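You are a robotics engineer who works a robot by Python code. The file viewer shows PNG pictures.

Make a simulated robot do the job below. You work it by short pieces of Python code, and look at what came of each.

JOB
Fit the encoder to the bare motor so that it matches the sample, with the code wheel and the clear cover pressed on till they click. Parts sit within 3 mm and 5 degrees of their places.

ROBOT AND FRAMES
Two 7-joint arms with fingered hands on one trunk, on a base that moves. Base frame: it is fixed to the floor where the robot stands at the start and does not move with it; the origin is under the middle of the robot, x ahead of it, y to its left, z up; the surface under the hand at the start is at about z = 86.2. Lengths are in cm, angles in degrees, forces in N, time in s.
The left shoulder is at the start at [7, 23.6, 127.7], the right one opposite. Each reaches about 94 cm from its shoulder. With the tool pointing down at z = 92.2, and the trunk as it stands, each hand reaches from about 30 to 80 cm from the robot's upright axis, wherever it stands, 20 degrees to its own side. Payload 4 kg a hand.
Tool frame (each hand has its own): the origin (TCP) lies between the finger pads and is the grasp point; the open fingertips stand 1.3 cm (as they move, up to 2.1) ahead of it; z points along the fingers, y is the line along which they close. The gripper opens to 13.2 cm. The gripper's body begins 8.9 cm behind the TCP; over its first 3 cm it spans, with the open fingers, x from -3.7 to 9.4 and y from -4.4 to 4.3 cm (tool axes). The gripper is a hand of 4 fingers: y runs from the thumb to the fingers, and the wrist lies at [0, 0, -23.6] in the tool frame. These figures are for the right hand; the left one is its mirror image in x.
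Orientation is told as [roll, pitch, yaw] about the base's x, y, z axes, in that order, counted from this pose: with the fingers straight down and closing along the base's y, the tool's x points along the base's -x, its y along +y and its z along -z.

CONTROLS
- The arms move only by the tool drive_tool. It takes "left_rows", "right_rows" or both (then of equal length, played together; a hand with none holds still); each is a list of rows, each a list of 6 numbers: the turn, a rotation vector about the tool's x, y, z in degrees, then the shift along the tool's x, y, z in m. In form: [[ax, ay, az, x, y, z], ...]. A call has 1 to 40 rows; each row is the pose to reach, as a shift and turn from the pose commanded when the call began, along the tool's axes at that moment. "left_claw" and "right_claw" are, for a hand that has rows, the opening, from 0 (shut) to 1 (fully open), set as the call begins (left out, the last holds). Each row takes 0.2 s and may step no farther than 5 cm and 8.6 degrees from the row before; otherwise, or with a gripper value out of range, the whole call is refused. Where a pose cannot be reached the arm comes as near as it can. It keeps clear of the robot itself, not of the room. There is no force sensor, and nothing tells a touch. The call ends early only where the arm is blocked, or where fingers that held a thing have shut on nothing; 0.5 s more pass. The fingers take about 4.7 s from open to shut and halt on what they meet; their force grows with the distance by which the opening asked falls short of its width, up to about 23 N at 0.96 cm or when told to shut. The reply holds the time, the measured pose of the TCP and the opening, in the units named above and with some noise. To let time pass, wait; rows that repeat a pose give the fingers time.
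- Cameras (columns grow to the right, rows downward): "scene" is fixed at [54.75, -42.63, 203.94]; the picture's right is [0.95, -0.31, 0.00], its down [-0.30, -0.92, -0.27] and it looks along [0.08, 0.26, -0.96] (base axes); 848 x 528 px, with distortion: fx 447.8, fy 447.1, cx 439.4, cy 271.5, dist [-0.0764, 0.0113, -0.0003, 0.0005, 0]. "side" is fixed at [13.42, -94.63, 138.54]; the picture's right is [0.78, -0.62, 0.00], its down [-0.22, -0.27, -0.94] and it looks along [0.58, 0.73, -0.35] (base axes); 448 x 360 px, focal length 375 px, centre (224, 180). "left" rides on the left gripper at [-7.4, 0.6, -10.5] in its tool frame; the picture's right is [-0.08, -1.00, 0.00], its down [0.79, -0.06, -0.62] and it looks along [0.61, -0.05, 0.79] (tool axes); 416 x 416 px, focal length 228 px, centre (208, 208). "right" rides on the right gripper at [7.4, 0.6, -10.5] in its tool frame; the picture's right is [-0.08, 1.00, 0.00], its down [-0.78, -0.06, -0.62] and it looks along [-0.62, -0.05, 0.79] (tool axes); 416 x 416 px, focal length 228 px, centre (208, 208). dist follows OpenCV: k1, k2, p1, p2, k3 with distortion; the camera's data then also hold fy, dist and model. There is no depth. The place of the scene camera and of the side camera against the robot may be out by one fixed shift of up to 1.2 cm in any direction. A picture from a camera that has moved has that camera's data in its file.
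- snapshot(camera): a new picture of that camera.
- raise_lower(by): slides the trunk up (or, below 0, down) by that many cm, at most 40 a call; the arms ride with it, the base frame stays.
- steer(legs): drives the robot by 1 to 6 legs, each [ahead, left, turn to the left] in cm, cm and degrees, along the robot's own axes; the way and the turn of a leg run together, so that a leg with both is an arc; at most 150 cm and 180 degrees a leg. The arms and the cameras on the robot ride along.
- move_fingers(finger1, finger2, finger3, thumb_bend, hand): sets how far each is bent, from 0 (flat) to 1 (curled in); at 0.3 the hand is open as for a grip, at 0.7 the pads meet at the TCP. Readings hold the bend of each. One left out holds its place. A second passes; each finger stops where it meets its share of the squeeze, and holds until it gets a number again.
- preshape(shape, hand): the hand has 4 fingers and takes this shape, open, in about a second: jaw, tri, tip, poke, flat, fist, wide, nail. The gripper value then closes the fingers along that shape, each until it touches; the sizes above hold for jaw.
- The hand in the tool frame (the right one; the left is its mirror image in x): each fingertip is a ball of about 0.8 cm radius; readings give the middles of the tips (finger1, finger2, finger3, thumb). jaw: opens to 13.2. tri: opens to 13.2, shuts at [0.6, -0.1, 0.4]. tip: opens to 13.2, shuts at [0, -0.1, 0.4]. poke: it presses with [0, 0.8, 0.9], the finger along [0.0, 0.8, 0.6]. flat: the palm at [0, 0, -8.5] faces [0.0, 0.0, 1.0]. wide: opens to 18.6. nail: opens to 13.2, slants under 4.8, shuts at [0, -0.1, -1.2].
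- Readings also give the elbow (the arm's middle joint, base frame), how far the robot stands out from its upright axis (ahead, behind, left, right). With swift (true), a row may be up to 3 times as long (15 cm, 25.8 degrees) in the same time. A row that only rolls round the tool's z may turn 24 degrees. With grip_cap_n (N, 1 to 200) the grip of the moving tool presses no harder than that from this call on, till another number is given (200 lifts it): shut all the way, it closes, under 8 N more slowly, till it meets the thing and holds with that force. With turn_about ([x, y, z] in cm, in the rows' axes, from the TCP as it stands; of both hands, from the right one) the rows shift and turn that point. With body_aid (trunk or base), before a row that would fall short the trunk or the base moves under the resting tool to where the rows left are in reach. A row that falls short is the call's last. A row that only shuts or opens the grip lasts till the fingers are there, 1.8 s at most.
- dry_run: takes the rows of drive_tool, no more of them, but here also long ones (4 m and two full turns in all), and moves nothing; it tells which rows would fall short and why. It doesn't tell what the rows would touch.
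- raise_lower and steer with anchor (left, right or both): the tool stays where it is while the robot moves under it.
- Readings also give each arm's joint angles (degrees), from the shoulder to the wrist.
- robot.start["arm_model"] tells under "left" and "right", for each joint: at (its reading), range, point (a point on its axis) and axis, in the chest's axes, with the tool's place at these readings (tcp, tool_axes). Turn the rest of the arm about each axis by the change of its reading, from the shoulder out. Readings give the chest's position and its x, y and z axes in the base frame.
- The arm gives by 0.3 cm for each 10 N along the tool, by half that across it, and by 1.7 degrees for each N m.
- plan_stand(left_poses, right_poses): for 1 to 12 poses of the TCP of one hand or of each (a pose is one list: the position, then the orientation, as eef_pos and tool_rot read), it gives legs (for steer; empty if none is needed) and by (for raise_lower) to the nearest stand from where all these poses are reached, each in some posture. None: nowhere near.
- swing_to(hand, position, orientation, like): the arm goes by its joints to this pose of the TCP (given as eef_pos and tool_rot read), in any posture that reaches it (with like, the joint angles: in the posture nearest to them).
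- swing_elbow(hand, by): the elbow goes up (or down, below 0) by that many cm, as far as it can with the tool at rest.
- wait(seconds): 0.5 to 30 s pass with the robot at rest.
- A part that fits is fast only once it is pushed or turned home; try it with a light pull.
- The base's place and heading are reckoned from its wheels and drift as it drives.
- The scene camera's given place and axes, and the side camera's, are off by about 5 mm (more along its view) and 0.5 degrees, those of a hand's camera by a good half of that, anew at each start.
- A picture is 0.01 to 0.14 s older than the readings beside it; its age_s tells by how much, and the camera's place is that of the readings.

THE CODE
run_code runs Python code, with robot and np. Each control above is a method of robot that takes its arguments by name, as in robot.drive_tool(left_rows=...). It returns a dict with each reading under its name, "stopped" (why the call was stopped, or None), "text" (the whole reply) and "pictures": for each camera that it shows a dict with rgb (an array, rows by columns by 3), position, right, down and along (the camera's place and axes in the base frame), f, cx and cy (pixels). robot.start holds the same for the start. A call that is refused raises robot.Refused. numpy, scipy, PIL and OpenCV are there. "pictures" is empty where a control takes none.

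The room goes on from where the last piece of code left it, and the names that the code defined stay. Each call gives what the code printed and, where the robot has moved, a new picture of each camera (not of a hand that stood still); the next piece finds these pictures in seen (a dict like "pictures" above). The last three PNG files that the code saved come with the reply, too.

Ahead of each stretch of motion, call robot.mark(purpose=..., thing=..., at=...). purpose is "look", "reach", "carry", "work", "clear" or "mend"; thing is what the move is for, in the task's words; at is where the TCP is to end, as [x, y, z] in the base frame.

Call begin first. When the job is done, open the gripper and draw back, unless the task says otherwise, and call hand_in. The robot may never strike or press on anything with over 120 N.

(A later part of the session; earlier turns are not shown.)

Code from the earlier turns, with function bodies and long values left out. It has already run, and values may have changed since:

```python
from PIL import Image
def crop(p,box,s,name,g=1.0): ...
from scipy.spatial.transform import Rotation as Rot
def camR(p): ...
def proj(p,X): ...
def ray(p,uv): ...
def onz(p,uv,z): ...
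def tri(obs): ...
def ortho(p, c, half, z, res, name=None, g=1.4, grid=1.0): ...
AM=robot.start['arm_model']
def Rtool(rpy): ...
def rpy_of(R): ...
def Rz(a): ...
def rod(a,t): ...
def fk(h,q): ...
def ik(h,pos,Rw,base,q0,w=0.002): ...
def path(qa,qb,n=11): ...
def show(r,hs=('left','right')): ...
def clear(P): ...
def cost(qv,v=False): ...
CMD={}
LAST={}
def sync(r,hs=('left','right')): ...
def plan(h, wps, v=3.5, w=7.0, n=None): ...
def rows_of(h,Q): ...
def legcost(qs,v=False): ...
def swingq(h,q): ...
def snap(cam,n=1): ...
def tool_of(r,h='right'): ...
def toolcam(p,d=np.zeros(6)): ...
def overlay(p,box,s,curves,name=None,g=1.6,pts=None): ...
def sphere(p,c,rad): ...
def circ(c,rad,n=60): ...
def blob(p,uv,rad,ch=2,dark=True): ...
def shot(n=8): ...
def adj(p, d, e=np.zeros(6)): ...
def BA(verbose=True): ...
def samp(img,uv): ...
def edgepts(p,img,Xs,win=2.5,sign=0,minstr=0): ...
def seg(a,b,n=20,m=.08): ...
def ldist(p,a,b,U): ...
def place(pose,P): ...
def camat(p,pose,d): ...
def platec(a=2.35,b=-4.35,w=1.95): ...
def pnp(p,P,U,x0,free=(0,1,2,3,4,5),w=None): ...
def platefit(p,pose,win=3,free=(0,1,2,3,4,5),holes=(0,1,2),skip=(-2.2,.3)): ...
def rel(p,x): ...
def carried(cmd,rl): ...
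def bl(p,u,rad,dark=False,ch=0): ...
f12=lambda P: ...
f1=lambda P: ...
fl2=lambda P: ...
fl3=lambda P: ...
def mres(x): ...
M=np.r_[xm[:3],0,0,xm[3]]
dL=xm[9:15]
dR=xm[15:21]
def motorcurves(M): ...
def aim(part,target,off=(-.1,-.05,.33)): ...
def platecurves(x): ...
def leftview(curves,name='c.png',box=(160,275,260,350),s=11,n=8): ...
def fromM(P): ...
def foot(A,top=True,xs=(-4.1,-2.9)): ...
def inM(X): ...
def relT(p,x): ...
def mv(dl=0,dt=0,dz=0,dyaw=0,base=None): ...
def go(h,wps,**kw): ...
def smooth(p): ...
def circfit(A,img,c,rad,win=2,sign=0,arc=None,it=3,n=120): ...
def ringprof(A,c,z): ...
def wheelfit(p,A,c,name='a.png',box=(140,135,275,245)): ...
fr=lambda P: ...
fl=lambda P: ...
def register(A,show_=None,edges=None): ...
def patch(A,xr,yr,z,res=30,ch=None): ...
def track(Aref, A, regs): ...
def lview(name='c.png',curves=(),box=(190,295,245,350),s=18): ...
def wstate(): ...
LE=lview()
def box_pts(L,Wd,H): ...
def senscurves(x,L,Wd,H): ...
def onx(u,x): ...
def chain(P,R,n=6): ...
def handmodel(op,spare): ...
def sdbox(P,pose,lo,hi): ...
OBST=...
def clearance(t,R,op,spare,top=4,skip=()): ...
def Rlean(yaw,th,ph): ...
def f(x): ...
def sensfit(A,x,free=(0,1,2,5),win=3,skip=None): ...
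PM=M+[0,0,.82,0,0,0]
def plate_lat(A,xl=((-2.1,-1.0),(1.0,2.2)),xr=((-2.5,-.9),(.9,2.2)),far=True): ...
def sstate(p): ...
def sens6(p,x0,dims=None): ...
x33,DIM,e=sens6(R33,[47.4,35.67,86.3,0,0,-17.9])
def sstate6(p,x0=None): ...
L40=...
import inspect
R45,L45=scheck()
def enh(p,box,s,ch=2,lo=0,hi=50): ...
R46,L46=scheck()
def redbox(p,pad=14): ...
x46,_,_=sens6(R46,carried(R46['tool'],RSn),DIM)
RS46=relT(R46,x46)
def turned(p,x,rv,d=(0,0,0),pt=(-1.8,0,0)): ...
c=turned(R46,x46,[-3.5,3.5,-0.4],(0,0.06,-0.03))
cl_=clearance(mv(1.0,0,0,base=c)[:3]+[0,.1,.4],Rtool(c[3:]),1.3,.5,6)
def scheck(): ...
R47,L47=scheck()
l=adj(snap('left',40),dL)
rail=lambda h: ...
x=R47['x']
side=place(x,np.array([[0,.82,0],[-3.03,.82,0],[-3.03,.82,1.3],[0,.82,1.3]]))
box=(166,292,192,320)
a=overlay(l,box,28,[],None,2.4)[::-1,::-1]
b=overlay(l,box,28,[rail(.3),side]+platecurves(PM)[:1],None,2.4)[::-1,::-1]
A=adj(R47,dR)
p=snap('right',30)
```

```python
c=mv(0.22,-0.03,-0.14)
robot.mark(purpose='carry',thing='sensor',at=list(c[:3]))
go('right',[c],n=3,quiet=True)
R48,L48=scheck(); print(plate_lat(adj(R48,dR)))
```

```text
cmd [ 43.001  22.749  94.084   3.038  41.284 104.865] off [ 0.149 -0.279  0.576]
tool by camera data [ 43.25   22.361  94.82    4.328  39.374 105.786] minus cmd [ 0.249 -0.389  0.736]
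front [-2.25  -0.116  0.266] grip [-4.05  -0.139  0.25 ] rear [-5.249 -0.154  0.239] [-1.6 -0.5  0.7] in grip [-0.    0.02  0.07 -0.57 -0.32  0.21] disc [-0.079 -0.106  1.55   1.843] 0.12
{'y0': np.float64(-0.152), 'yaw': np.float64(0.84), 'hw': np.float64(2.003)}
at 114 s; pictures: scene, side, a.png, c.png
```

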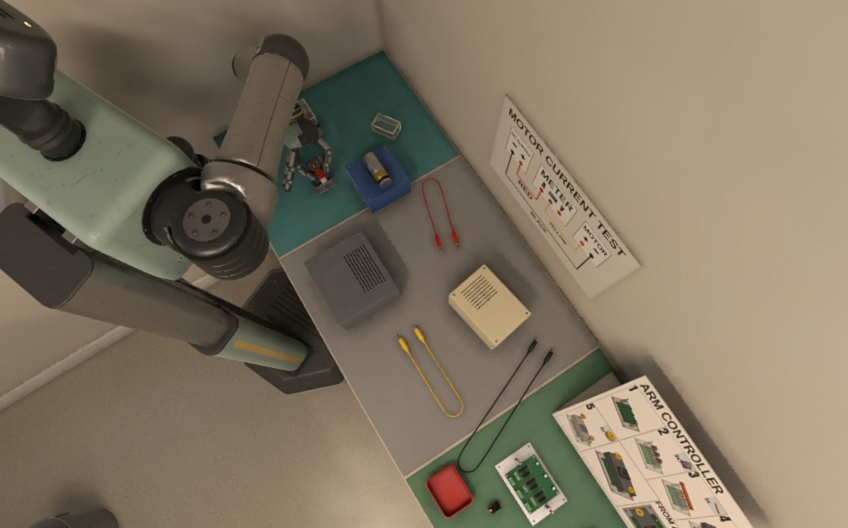

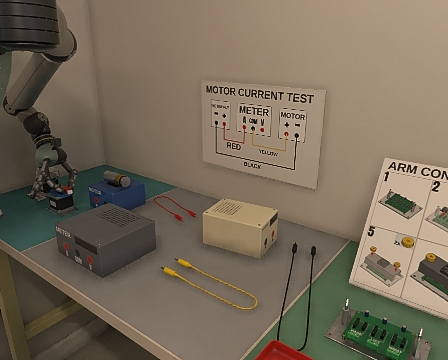

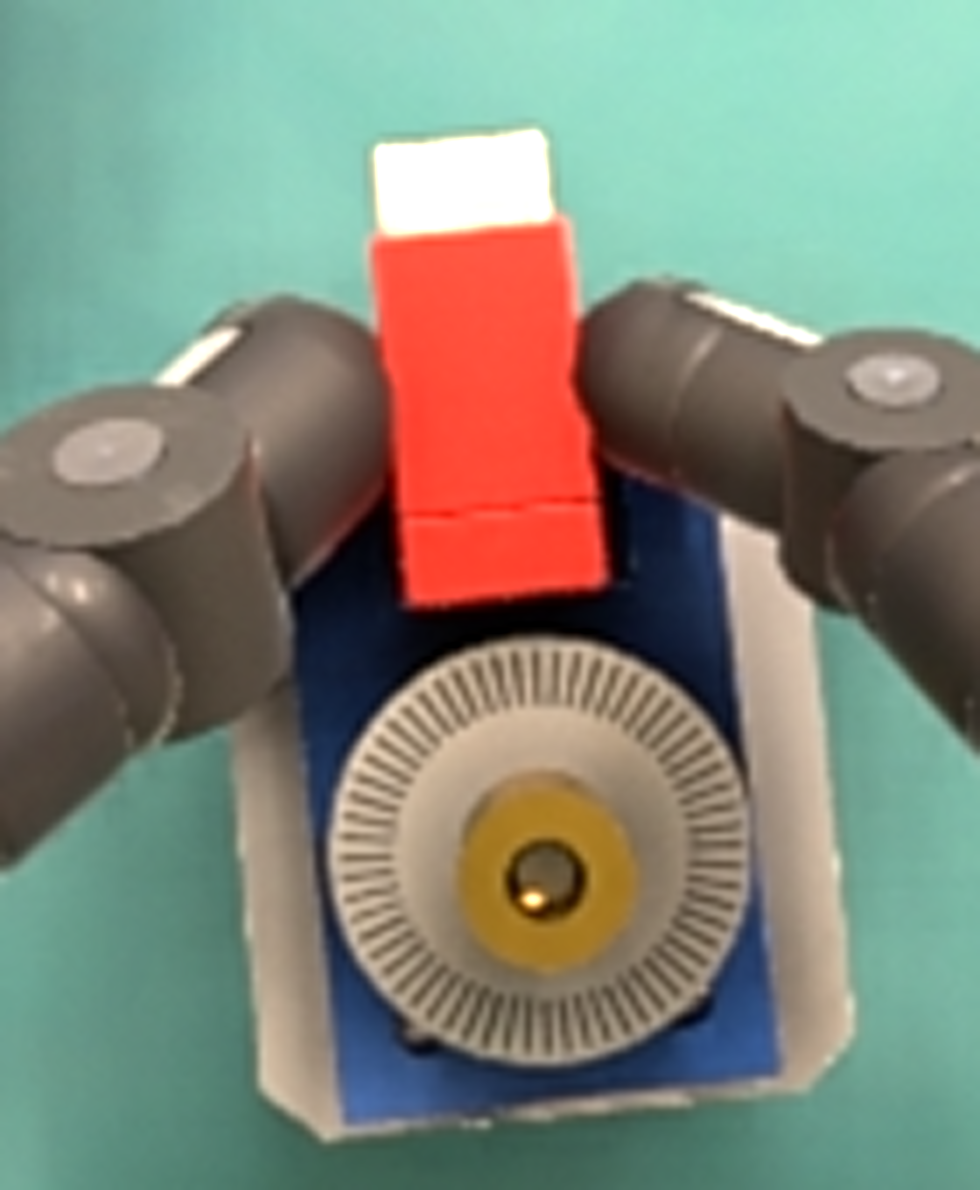

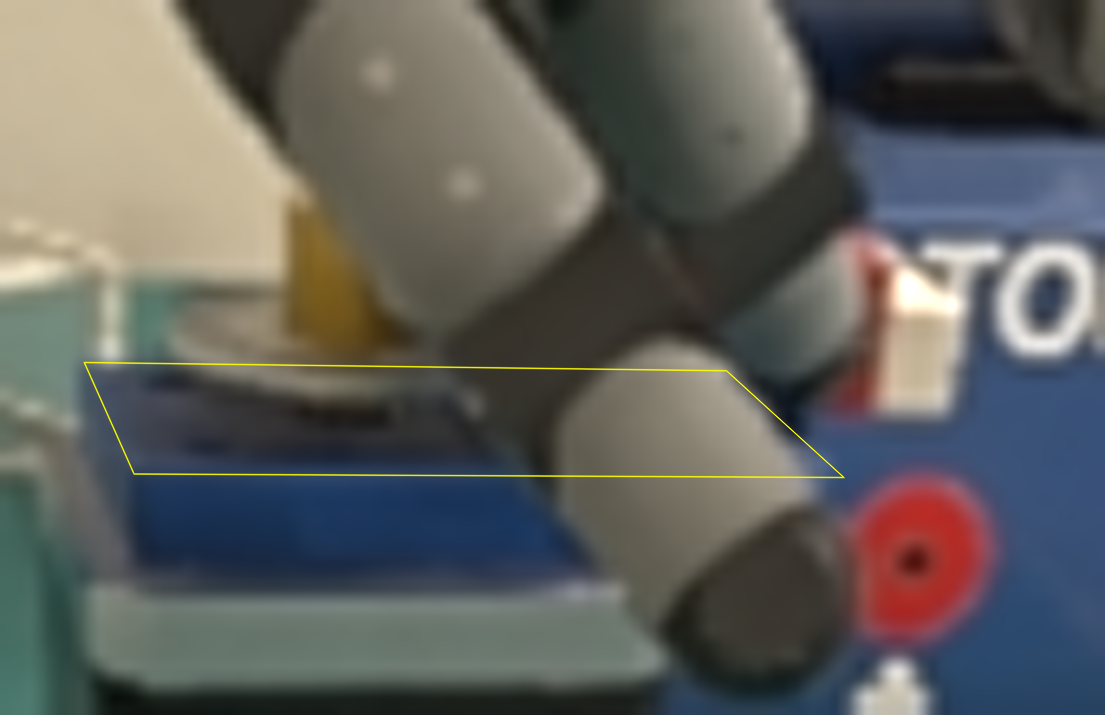

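```python
print(LAST['r']['text'])
print(AM['right'])
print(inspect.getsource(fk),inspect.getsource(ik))
for dl in (0.01,0.5,1.1):
    go('right',[mv(dl,0,-.1)],n=3,dry=True)
```

```text
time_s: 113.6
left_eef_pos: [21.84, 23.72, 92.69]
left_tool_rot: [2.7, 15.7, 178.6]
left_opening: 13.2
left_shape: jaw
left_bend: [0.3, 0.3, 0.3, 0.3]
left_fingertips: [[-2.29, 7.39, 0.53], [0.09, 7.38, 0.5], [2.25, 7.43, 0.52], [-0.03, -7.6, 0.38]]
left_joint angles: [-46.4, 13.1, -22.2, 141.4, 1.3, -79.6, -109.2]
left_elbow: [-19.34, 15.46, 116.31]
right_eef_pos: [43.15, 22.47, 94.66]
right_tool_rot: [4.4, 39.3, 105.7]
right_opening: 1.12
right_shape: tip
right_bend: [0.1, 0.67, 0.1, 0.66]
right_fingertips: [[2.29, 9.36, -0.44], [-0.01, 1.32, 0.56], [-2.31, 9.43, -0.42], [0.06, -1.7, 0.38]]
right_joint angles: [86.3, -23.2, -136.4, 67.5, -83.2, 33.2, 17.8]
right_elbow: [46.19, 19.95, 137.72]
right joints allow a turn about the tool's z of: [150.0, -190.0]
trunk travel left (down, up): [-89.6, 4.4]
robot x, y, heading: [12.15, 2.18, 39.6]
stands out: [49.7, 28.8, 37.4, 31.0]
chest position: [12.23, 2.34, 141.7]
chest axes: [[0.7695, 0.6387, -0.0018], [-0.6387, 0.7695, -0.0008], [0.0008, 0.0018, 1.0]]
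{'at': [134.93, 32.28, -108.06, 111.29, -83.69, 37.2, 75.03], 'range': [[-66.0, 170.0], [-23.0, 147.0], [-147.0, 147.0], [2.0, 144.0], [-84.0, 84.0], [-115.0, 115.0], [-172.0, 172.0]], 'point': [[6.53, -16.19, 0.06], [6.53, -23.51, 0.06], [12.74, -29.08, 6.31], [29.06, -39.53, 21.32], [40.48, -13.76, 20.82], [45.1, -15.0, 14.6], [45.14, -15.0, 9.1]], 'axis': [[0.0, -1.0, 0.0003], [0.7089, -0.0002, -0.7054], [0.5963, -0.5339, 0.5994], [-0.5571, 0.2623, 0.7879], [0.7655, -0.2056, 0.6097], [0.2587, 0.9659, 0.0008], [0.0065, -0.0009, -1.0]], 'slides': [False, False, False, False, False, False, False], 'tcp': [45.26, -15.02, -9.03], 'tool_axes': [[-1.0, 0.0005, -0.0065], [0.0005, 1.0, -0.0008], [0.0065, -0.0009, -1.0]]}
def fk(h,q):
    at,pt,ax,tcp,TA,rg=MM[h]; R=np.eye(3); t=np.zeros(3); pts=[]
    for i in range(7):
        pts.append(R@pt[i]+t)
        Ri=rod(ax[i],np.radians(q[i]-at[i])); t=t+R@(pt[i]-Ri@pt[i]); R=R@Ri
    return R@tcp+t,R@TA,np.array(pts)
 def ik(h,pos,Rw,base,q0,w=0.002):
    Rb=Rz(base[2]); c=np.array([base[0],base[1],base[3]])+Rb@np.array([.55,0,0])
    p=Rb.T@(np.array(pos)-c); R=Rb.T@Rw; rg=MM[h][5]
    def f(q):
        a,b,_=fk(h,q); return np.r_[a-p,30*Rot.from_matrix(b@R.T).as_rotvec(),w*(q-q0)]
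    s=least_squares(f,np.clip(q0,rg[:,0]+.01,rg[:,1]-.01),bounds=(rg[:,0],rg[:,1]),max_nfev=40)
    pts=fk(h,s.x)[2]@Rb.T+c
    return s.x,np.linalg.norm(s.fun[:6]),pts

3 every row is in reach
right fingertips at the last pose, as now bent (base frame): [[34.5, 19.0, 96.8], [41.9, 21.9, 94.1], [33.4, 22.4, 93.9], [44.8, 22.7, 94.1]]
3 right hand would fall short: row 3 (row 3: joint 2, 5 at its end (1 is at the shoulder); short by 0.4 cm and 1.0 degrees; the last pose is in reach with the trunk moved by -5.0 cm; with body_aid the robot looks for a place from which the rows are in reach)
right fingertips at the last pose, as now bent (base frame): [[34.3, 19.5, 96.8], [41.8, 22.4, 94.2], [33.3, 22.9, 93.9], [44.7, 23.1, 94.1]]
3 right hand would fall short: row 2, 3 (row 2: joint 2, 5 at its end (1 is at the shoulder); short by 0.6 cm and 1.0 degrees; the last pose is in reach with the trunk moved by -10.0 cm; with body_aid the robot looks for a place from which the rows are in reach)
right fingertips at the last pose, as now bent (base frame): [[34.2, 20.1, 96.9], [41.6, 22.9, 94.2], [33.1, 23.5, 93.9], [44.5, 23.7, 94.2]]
at 114 s; pictures: scene, side
```

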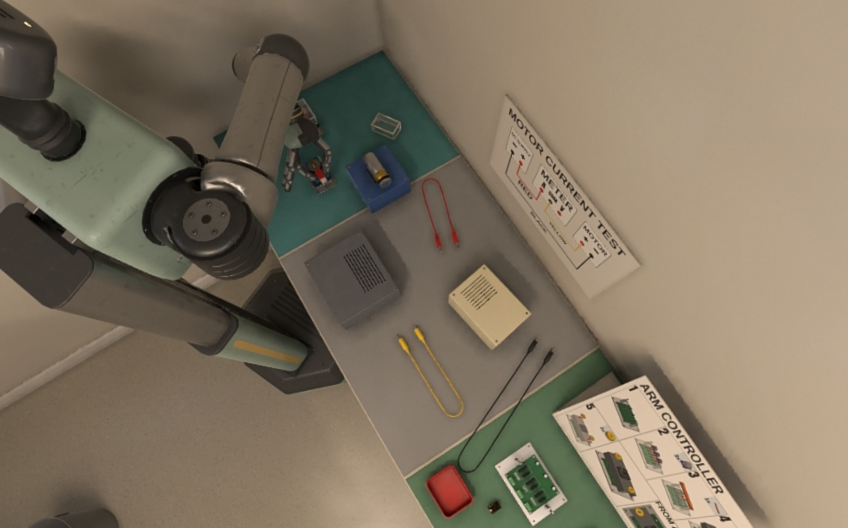

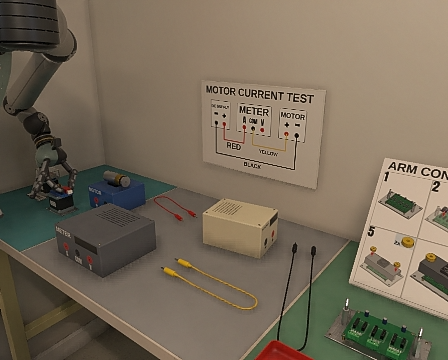

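```python
ceq=mv(-0.54,-0.065,0.21); ceq[3:]=[4.63,39.27,105.9]
sv=CMD['right'].copy(); CMD['right']=ceq
c=turned(R48,R48['x'],[0,-1.6,0],(0.30,0.05,0.0)); CMD['right']=sv
BASE=[12.15,2.18,39.6,141.7]; qn=np.array(LAST['r']['right_joint angles'])
for cc in (sv,ceq,c): print(cc,ik('right',cc[:3],Rtool(cc[3:]),BASE,qn)[:2])
robot.mark(purpose='carry',thing='sensor',at=list(c[:3]))
go('right',[c],n=4,quiet=True)
R49,L49=scheck(); print(plate_lat(adj(R49,dR)),R49['read']['right_joint angles'])
```

```text
[ 43.001  22.749  94.084   3.038  41.284 104.865] (array([  84.616,  -23.   , -136.03 ,   66.822,  -84.   ,   31.444,   18.205]), np.float64(1.174996405475918))
[ 43.202  22.244  94.294   4.63   39.27  105.9  ] (array([  84.876,  -23.   , -136.26 ,   66.557,  -83.574,   32.288,   17.047]), np.float64(0.0001270452709934913))
[ 43.088  22.48   94.304   4.594  37.67  105.877] (array([  86.034,  -21.921, -135.457,   69.047,  -81.533,   31.485,   18.984]), np.float64(9.785763983411694e-05))
cmd [ 43.088  22.48   94.304   4.594  37.67  105.877] off [ 0.152 -0.12   0.586]
tool by camera data [ 43.292  22.499  94.905   5.734  36.37  106.545] minus cmd [0.204 0.019 0.601]
front [-2.239 -0.186  0.44 ] grip [-4.035 -0.203  0.329] rear [-5.233 -0.214  0.254] [-0.4 -3.6  0.5] in grip [-0.    0.02  0.08 -0.52 -0.36  0.17] disc [ 0.112 -0.086  1.55   1.842] 0.12
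{'y0': np.float64(-0.164), 'yaw': np.float64(1.91), 'hw': np.float64(1.997)} [87.7, -19.3, -133.4, 72.3, -80.8, 30.6, 19.7]
at 115 s; pictures: scene, right, side, a.png, c.png
```

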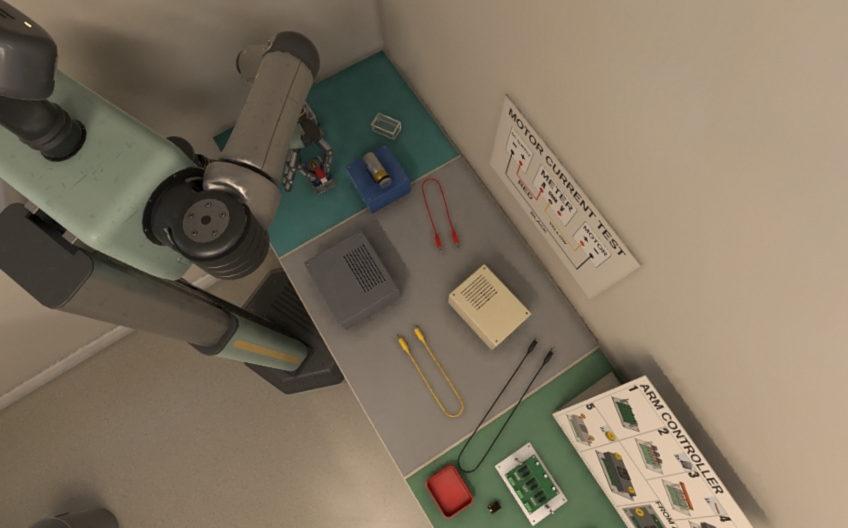

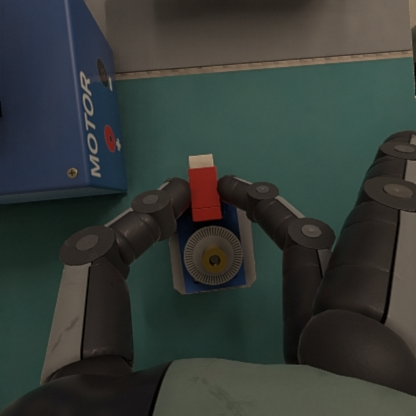

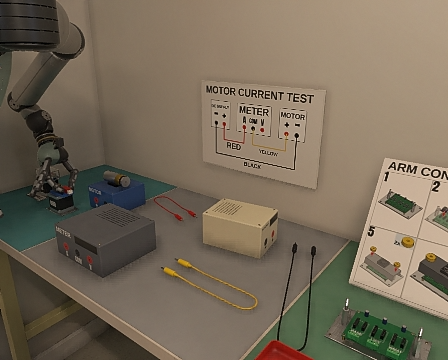

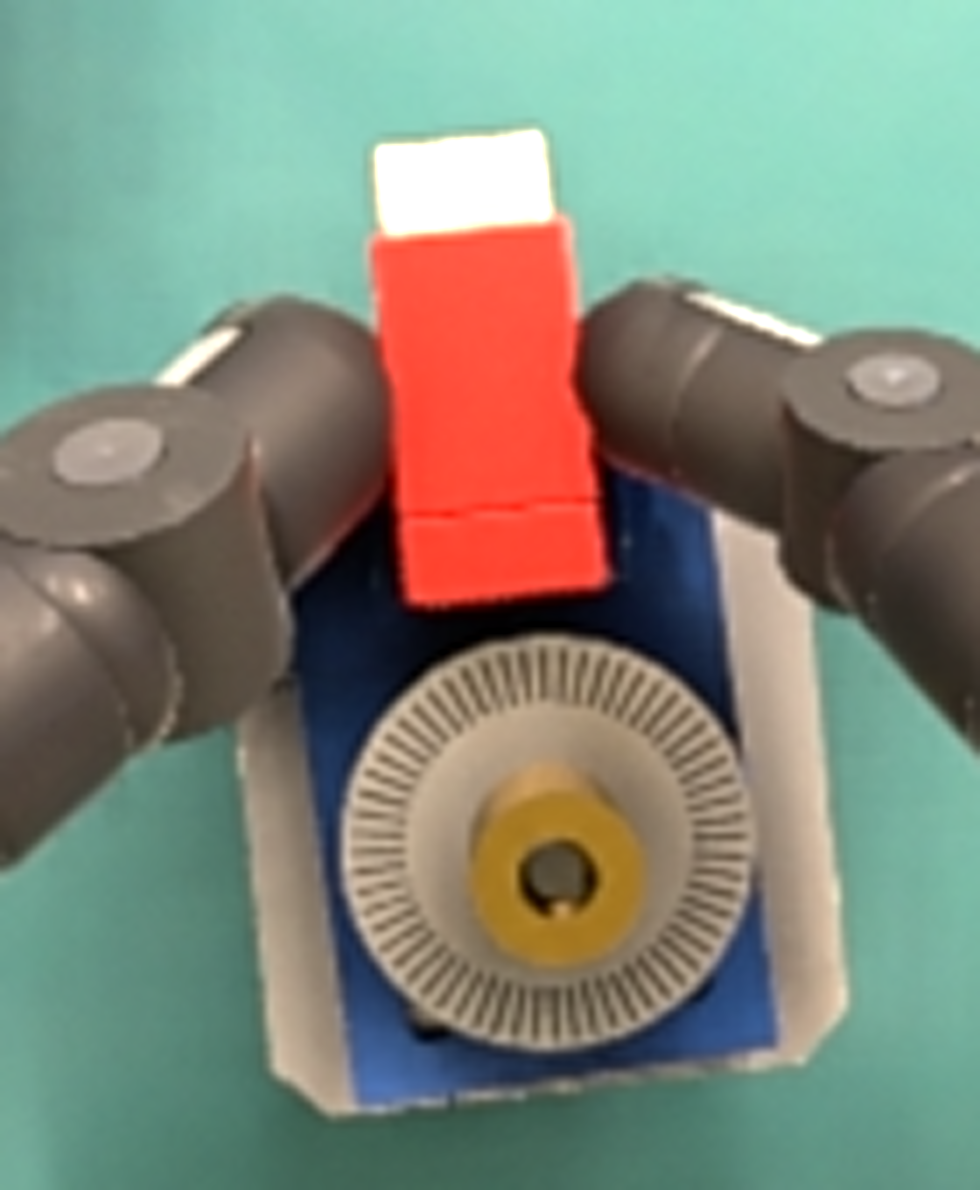

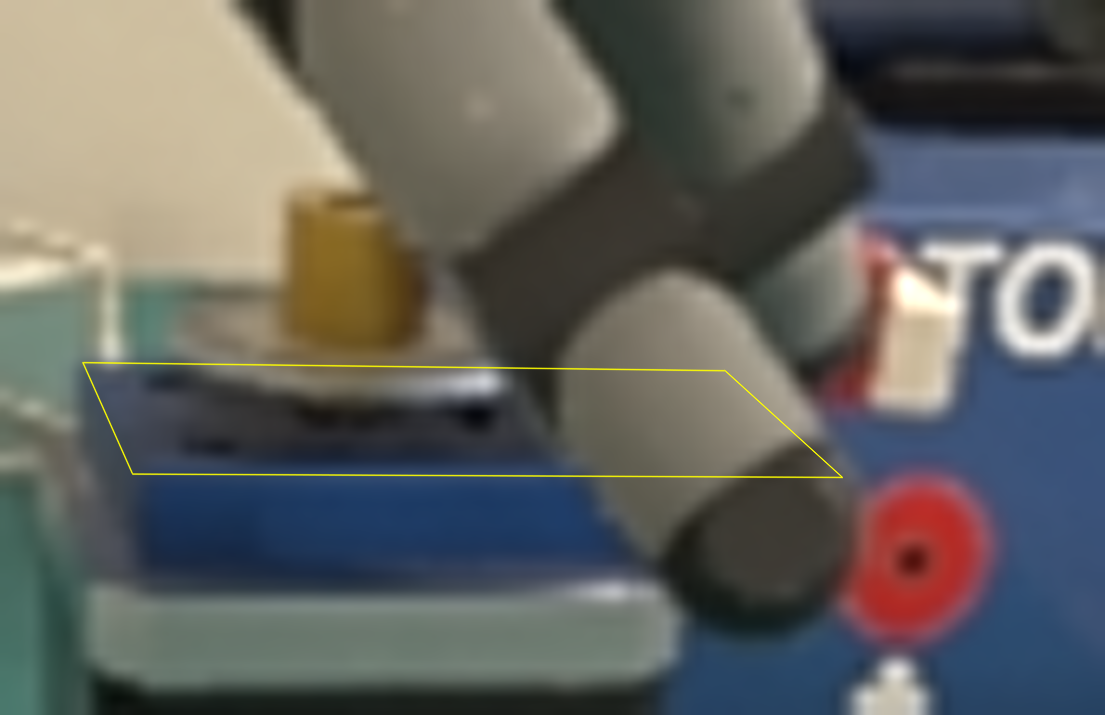

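```python
l=snap('left',30)
ims=[crop(q,(195,288,245,325),13,None,1.9)[::-1,::-1] for q in (LE,L40,L45,l)]
Image.fromarray(np.vstack([np.hstack(ims[:2]),np.hstack(ims[2:])])).save('b.png')
for i in (40,45,47,48,49):
    p=globals()['R%d'%i]; A=adj(p,dR); d=np.r_[fromM([0,-.05,1.55]),1.83]
    for w in (4,2): d,U=circfit(A,A['F'][...,0],d[:3],d[3],w,arc=[(0,125)])
    h=np.r_[d[:2],M[2]+2.76,.7]
    for w in (3,2): h,U=circfit(A,A['F'][...,2],h[:3],h[3],w,arc=[(0,100)])
    print(i,inM(h[:3])-inM(d[:3]),h[3])
```

```text
40 [-0.002  0.009  1.21 ] 0.6837807485173434
45 [-0.028  0.002  1.21 ] 0.6834769304439687
47 [-0.015  0.008  1.21 ] 0.688097782373862
48 [-0.047  0.012  1.21 ] 0.7015791319911379
49 [-0.038  0.011  1.21 ] 0.6891832565110318
at 115 s; pictures: b.png
```

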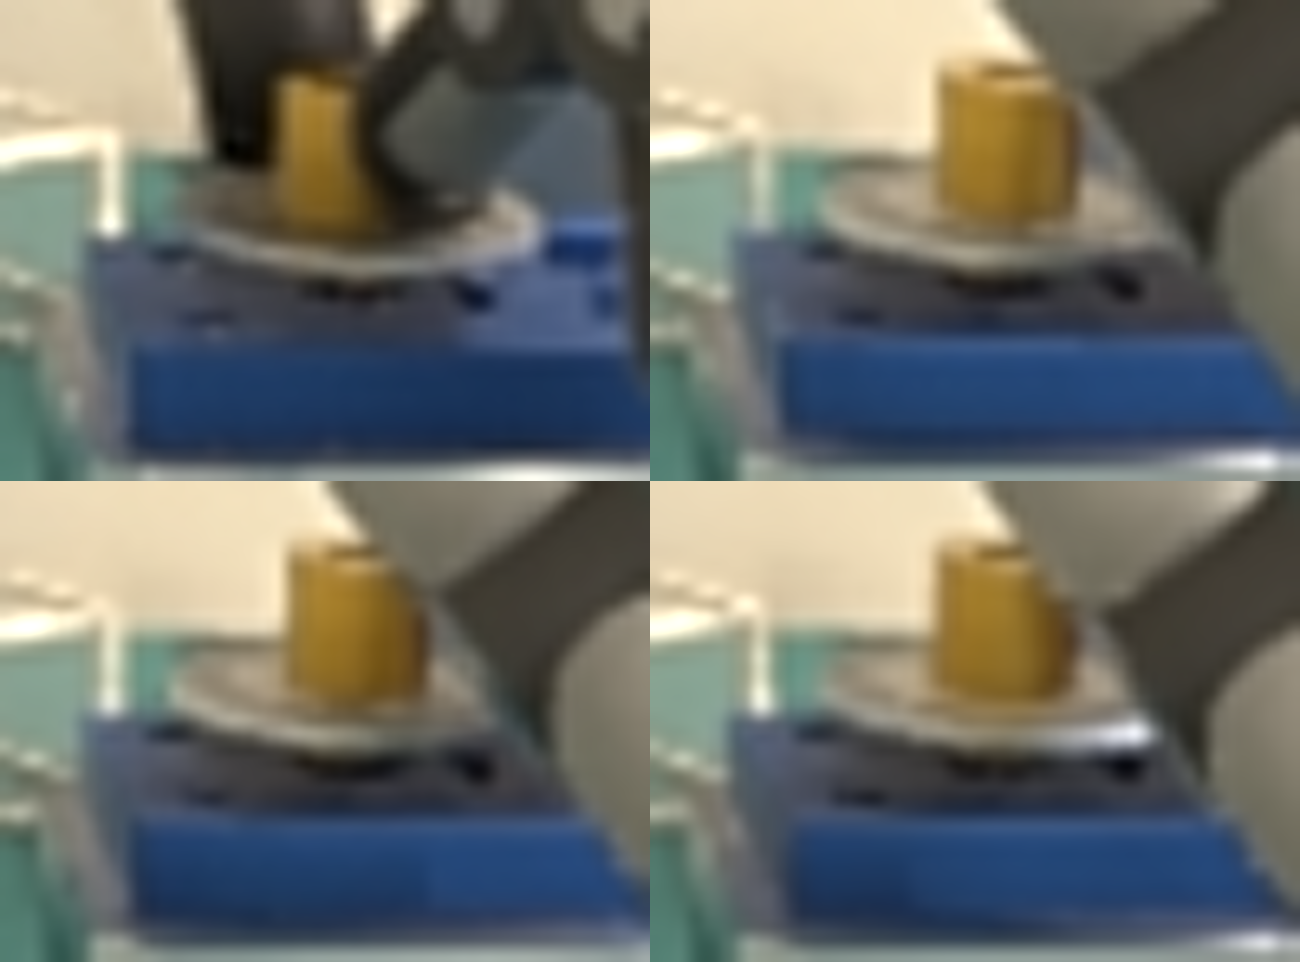

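```python
c=turned(R49,R49['x'],[-0.8,1.3,0],(0.28,0.19,-0.07))
print(ik('right',c[:3]+[.2,-.25,.1],Rtool(c[3:]+[1.4,-1.4,.8]),BASE,np.array(LAST['r']['right_joint angles']))[:2])
robot.mark(purpose='carry',thing='sensor',at=list(c[:3]))
go('right',[c],n=4,quiet=True)
R50,L50=scheck(); print(plate_lat(adj(R50,dR)),R50['read']['right_joint angles'])
```

```text
(array([  86.028,  -21.772, -135.276,   69.089,  -81.518,   31.577,   18.841]), np.float64(0.00014615352477793267))
cmd [ 42.803  22.73   94.225   3.594  38.98  105.258] off [-0.003 -0.14   0.555]
tool by camera data [ 42.78   22.639  94.836   4.457  37.502 105.527] minus cmd [-0.023 -0.091  0.611]
front [-1.92   0.127  0.307] grip [-3.718  0.118  0.233] rear [-4.917  0.112  0.184] [-1.5 -2.3  0.3] in grip [ 0.01  0.01  0.01 -0.57 -0.26  0.12] disc [0.017 0.025 1.55  1.839] 0.13
{'y0': np.float64(0.086), 'yaw': np.float64(-1.25), 'hw': np.float64(1.992)} [87.1, -21.2, -134.2, 70.5, -81.8, 31.1, 20.0]
at 116 s; pictures: scene, right, side, a.png, c.png
```

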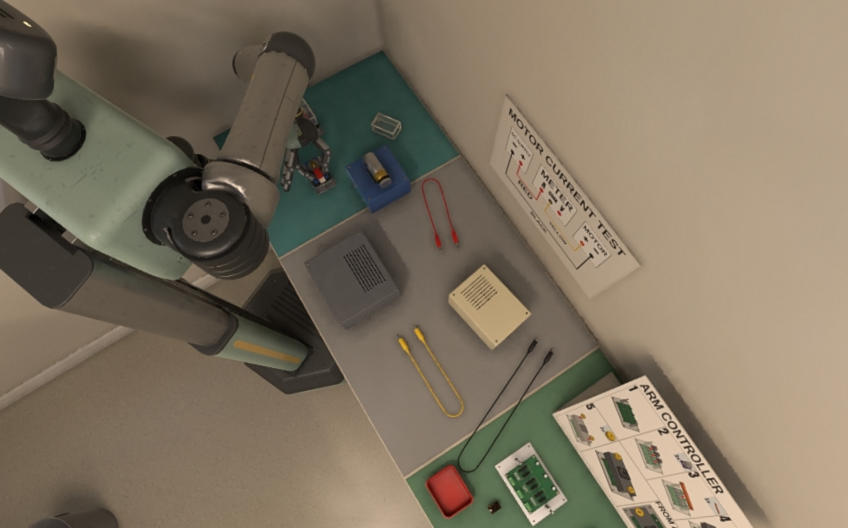

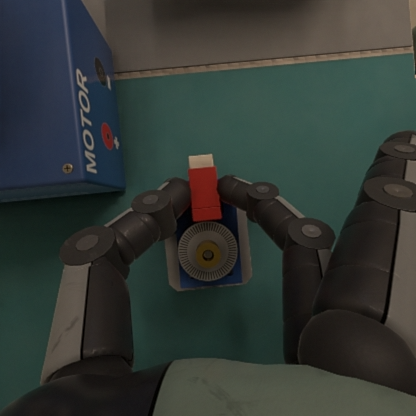

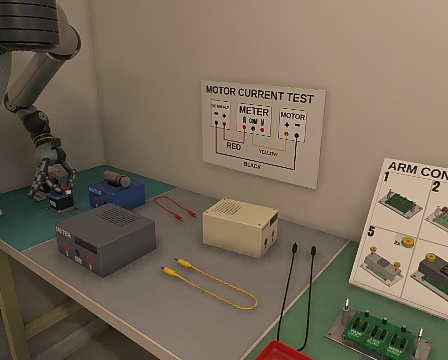

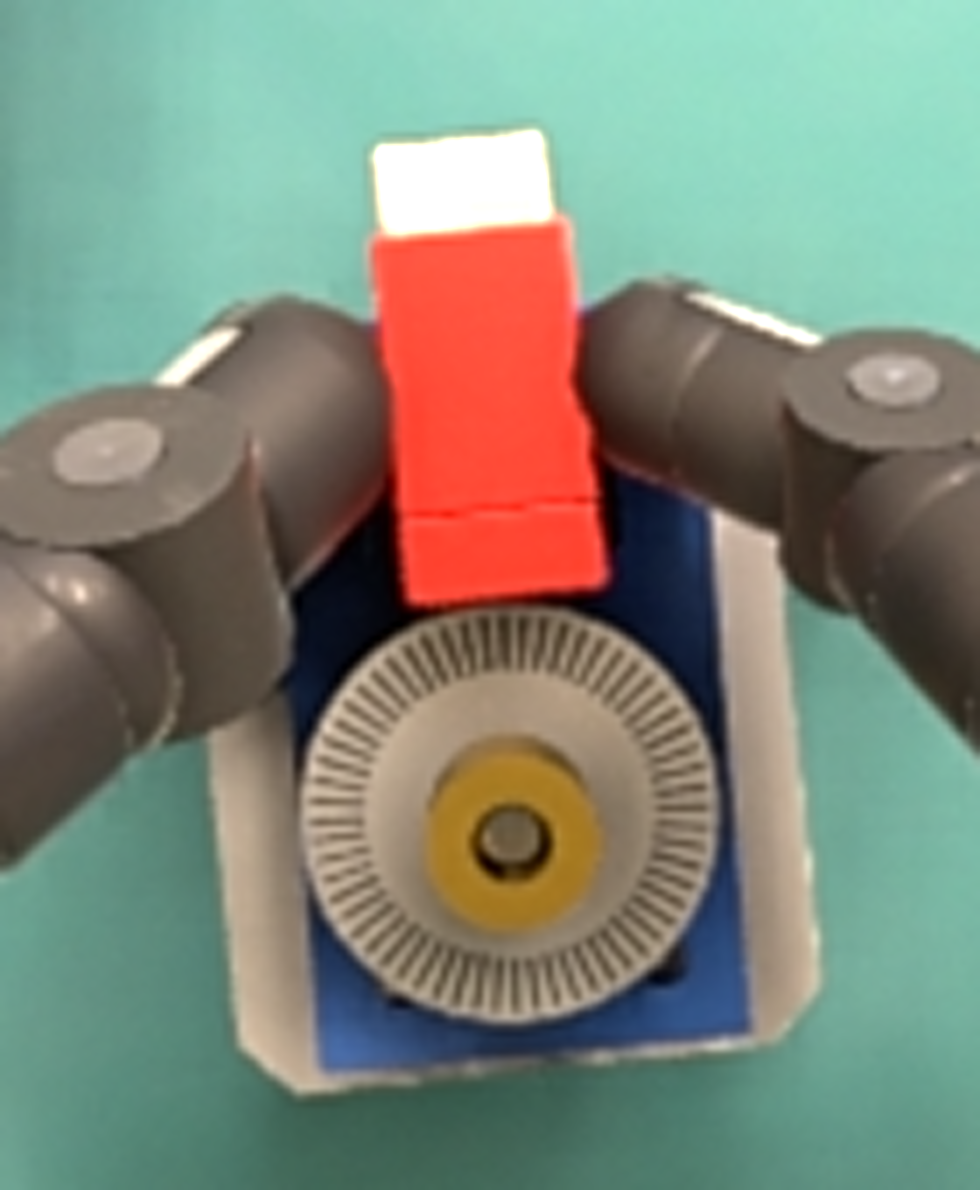

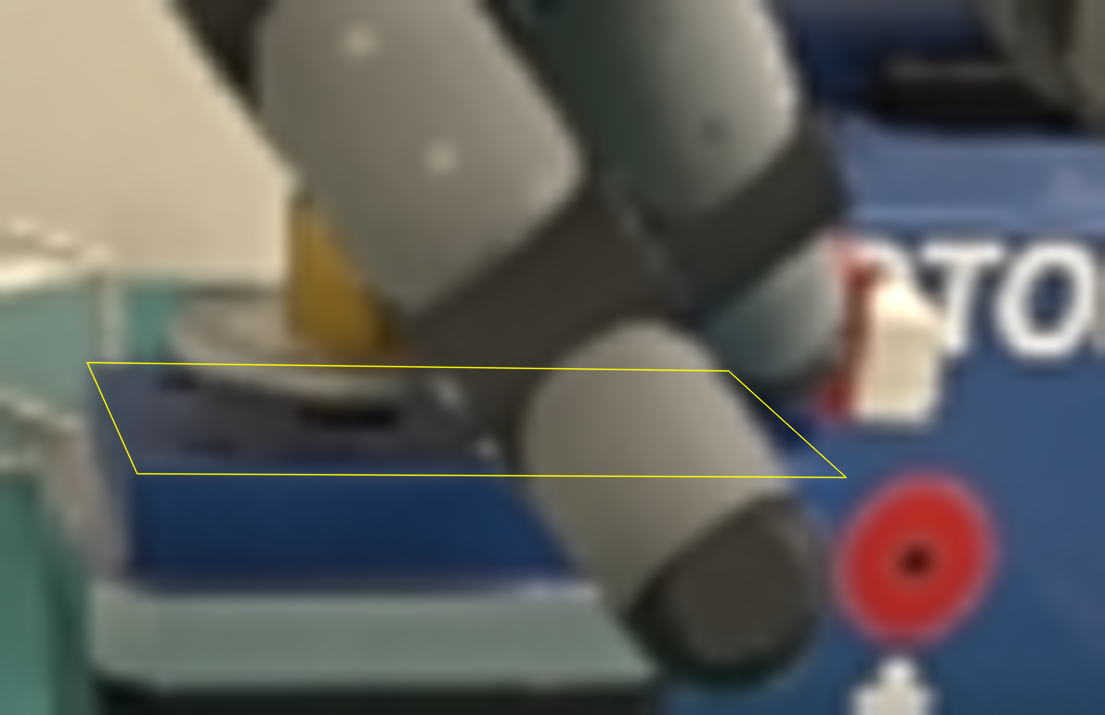

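```python
robot.mark(purpose='carry',thing='sensor',at=list(CMD['right'][:3]))
go('right',[mv(0,-0.04,-0.03)],n=1,hold=2,claw=2.5/13.2,quiet=True)
R51,L51=scheck(); print(plate_lat(adj(R51,dR)),R51['read']['right_fingertips'],R51['read']['right_opening'])
```

```text
cmd [ 42.841  22.74   94.195   3.594  38.98  105.258] off [ 0.069 -0.11   0.545]
tool by camera data [ 43.131  22.745  94.776   4.338  37.5   105.518] minus cmd [0.29  0.005 0.581]
front [-1.893  0.077 -0.044] grip [-3.693  0.087 -0.025] rear [-4.893  0.094 -0.013] [ 1.1  0.6 -0.3] in grip [-0.05  0.04 -0.3   2.08  2.68 -0.55] disc [ 0.053 -0.251  1.55   1.836] 0.12
{'y0': np.float64(-0.205), 'yaw': np.float64(-0.21), 'hw': np.float64(1.993)} [[2.34, 10.11, -1.05], [0.0, 2.12, 0.55], [-2.31, 10.08, -1.01], [0.03, -2.17, 0.4]] 2.52
at 117 s; pictures: scene, right, side, a.png, c.png
```

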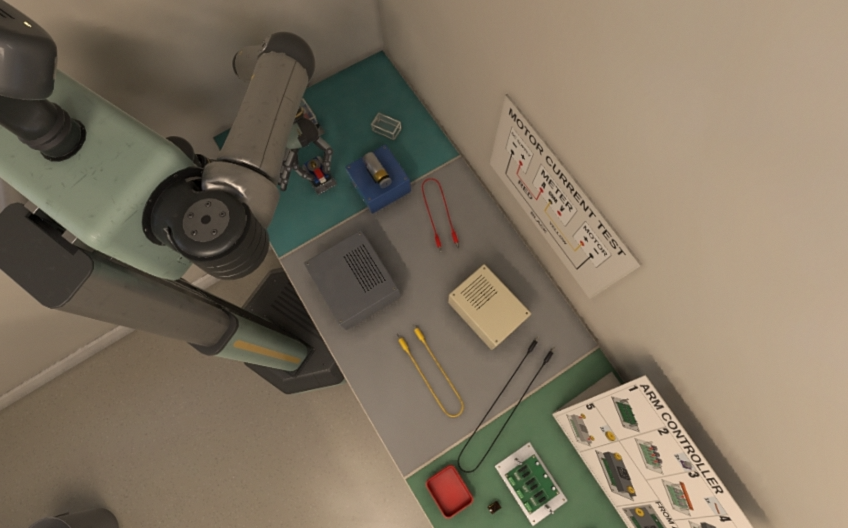

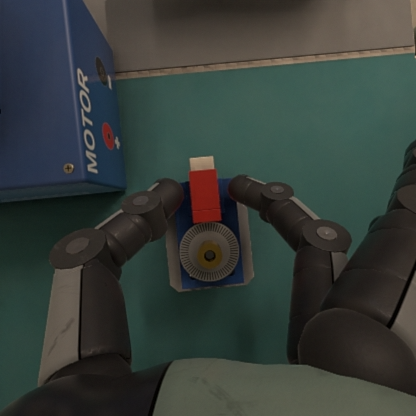

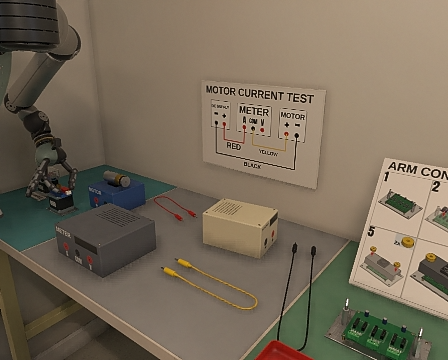

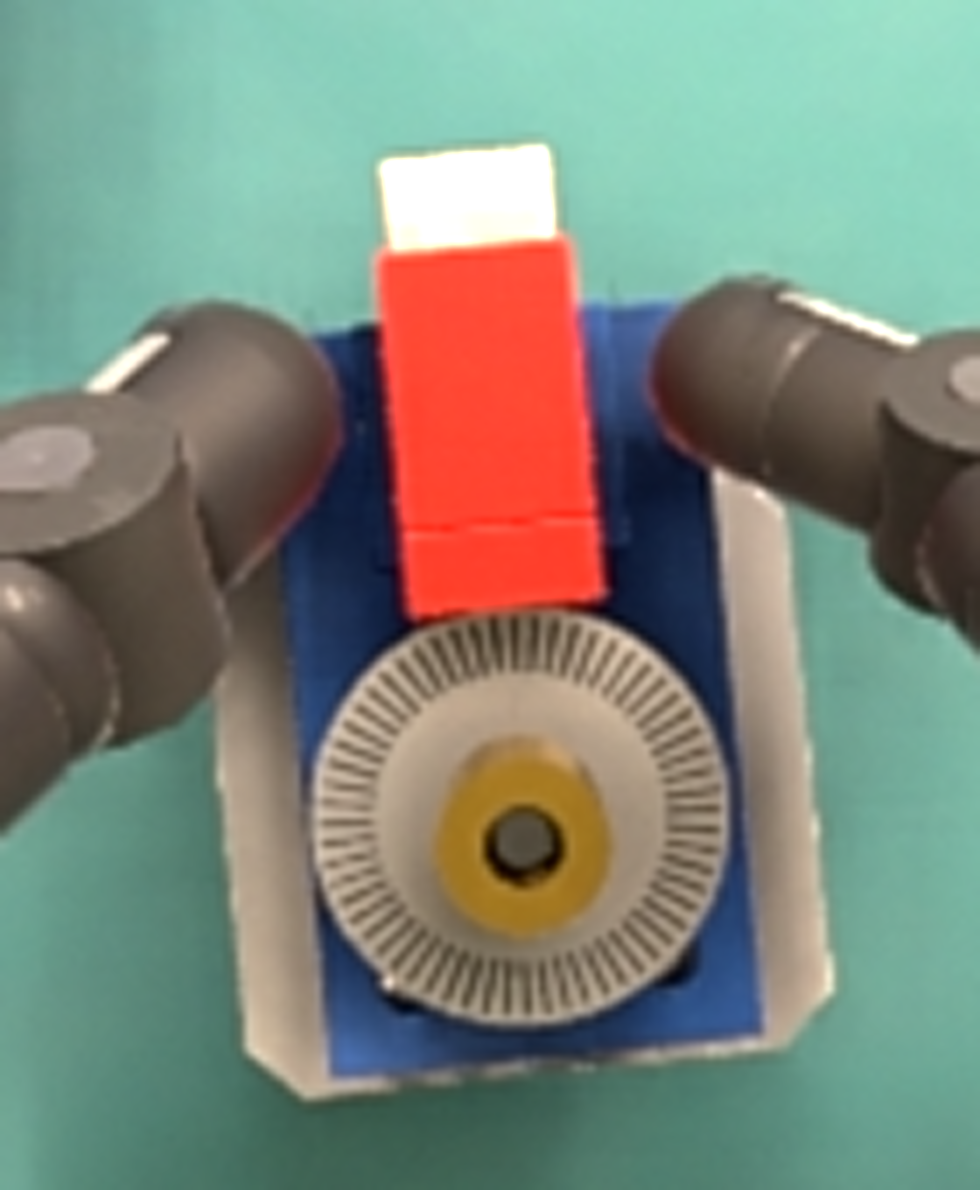

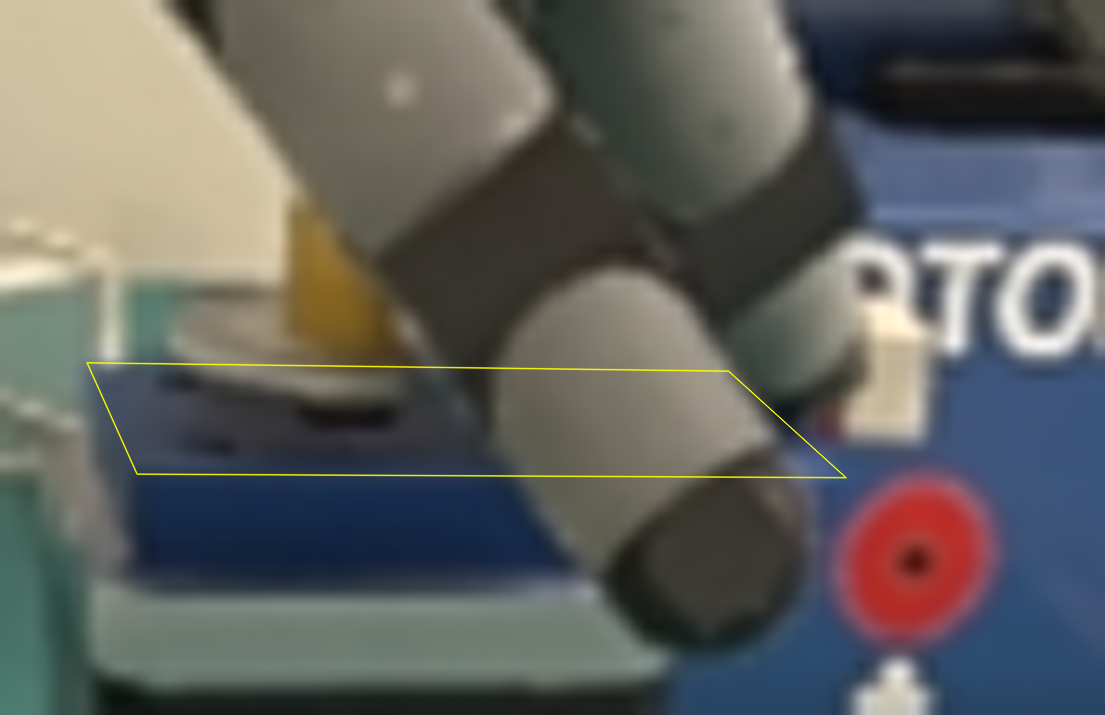

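```python
import re
def tips_at(row):
    t=robot.dry_run(right_rows=[row])['text']; return np.array(eval(re.search(r'\(base frame\): (\[\[.*\]\])',t).group(1)))
T0=tips_at([0,0,0,0,0,0]); Tz=tips_at([0,0,0,0,0,1.0]); Tx=tips_at([0,0,0,1.0,0,0])
ez=(Tz-T0).mean(0); ex=(Tx-T0).mean(0); print(np.linalg.norm(ez),np.linalg.norm(ex),ex@ez/1e4)
ez/=np.linalg.norm(ez); ex-=ez*(ex@ez); ex/=np.linalg.norm(ex); Rc=np.c_[ex,np.cross(ez,ex),ez]
tcmd=(T0-np.array(LAST['r']['right_fingertips'])@Rc.T).mean(0); print(tcmd,rpy_of(Rc),CMD['right'],LAST['r']['right_eef_pos'],LAST['r']['right_tool_rot'])
```

```text
100.0342441366955 100.00862462807895 -4.149999999995906e-05
[42.918 22.593 94.794] [  4.687  37.403 105.777] [ 42.841  22.74   94.195   3.594  38.98  105.258] [42.91, 22.63, 94.74] [4.4, 37.4, 105.6]
at 117 s; pictures: scene, side
```

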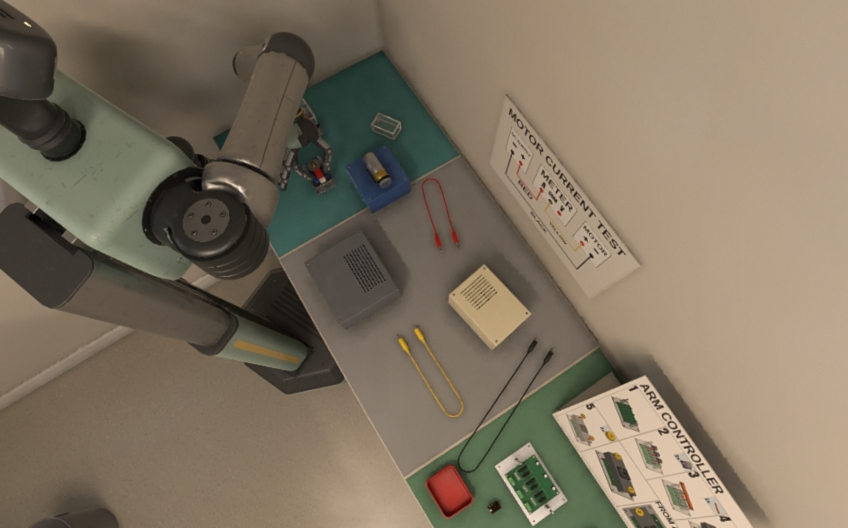

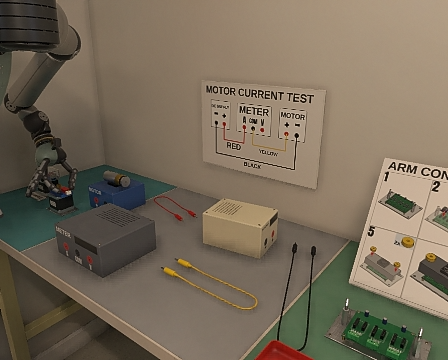

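```python
def resync():
    T0=tips_at([0,0,0,0,0,0]); ez=(tips_at([0,0,0,0,0,1.0])-T0).mean(0); ex=(tips_at([0,0,0,1.0,0,0])-T0).mean(0)
    ez/=np.linalg.norm(ez); ex-=ez*(ex@ez); ex/=np.linalg.norm(ex); Rc=np.c_[ex,np.cross(ez,ex),ez]
    c=np.r_[(T0-np.array(LAST['r']['right_fingertips'])@Rc.T).mean(0),rpy_of(Rc)]; c[5]=CMD['right'][5]+(c[5]-CMD['right'][5]+180)%360-180
    print('resync',c-CMD['right']); CMD['right']=c
CMD['right']=np.r_[tcmd,rpy_of(Rc)]
TH=np.array([0.03,-2.17,0.4])
def thumb_at(l,t,z,lean,roll=0,yaw=M[5]): 
    a=[roll,lean,yaw]; return np.r_[fromM([l,t,z])-Rtool(a)@TH,a]
print('thumb now',inM(CMD['right'][:3]+Rtool(CMD['right'][3:])@TH))
OBST['plate']=(M,[-4.45,-2,0],[2.45,2,.82]); OBST['sensor']=(M,[-4.95,-.75,.82],[-1.1,.92,2.12]); OBST['conn']=(M,[-5.76,-.63,.82],[-4.1,.8,1.77]); OBST['wheel']=(M,[-.8,-.8,.82],[.8,.8,2.8])
wps=[thumb_at(-4.3,-2.05,3.4,34,4,105.6),thumb_at(-6.7,-1.3,3.5,21,1.5,105.1),thumb_at(-7.4,-.05,2.5,13,0),thumb_at(-7.25,.09,1.47,12)]
Q=plan('right',wps,1.2,5)
for q in Q: print(inM(q[:3]+Rtool(q[3:])@TH).round(2),q[3:].round(1),clearance(q[:3],Rtool(q[3:]),2.5,.15,3))
robot.mark(purpose='reach',thing='sensor',at=list(wps[-1][:3]))
go('right',wps,v=1.2,w=5,quiet=True)
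R52=shot(); crop(R52,(110,120,290,330),5,'a.png',2.4); L52=lview(box=(150,270,245,335),s=12,curves=platecurves(PM)[:1])
print('thumb',inM(R52['tool'][:3]+Rtool(R52['tool'][3:])@np.array(R52['read']['right_fingertips'][3])),R52['read']['right_joint angles'])
```

```text
thumb now [-3.782 -1.989  2.172]
[-3.93 -2.04  2.74] [  4.5  36.4 105.7] [(0.59, 'th', 'sensor'), (0.65, 'f2', 'sensor'), (0.87, 'th', 'conn')]
[-4.54 -1.98  3.42] [  3.7  32.6 105.5] [(0.93, 'th', 'sensor'), (1.11, 'f2', 'sensor'), (1.27, 'th', 'conn')]
[-5.48 -1.7   3.47] [  2.8  27.8 105.3] [(0.86, 'th', 'sensor'), (1.14, 'th', 'conn'), (1.36, 'f2', 'sensor')]
[-6.39 -1.41  3.49] [  1.9  23.  105.2] [(1.11, 'th', 'conn'), (1.19, 'th', 'sensor'), (1.9, 'f2', 'conn')]
[-7.04 -0.98  3.36] [  0.9  18.1 105. ] [(1.16, 'th', 'conn'), (1.51, 'th', 'sensor'), (2.33, 'f2', 'conn')]
[-7.39 -0.16  2.71] [  0.1  13.6 104.9] [(0.94, 'th', 'conn'), (1.55, 'th', 'sensor'), (2.56, 'th', 'plate')]
[-7.33  0.08  1.87] [  0.   12.2 104.9] [(0.57, 'th', 'conn'), (1.23, 'th', 'sensor'), (2.12, 'th', 'plate')]
[-7.25  0.09  1.47] [  0.   12.  104.9] [(0.36, 'th', 'conn'), (1.02, 'th', 'sensor'), (1.91, 'th', 'plate')]
cmd [ 41.824  18.479  94.038   0.     12.    104.869] off [-0.074 -0.059  0.092]
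tool by camera data [ 41.75   18.315  94.139   0.031  11.973 104.785] minus cmd [-0.074 -0.164  0.101]
thumb [-7.393  0.204  1.57 ] [92.5, 2.9, -126.4, 111.9, -64.0, -2.7, 40.8]
at 119 s; pictures: scene, right, side, a.png, c.png
```

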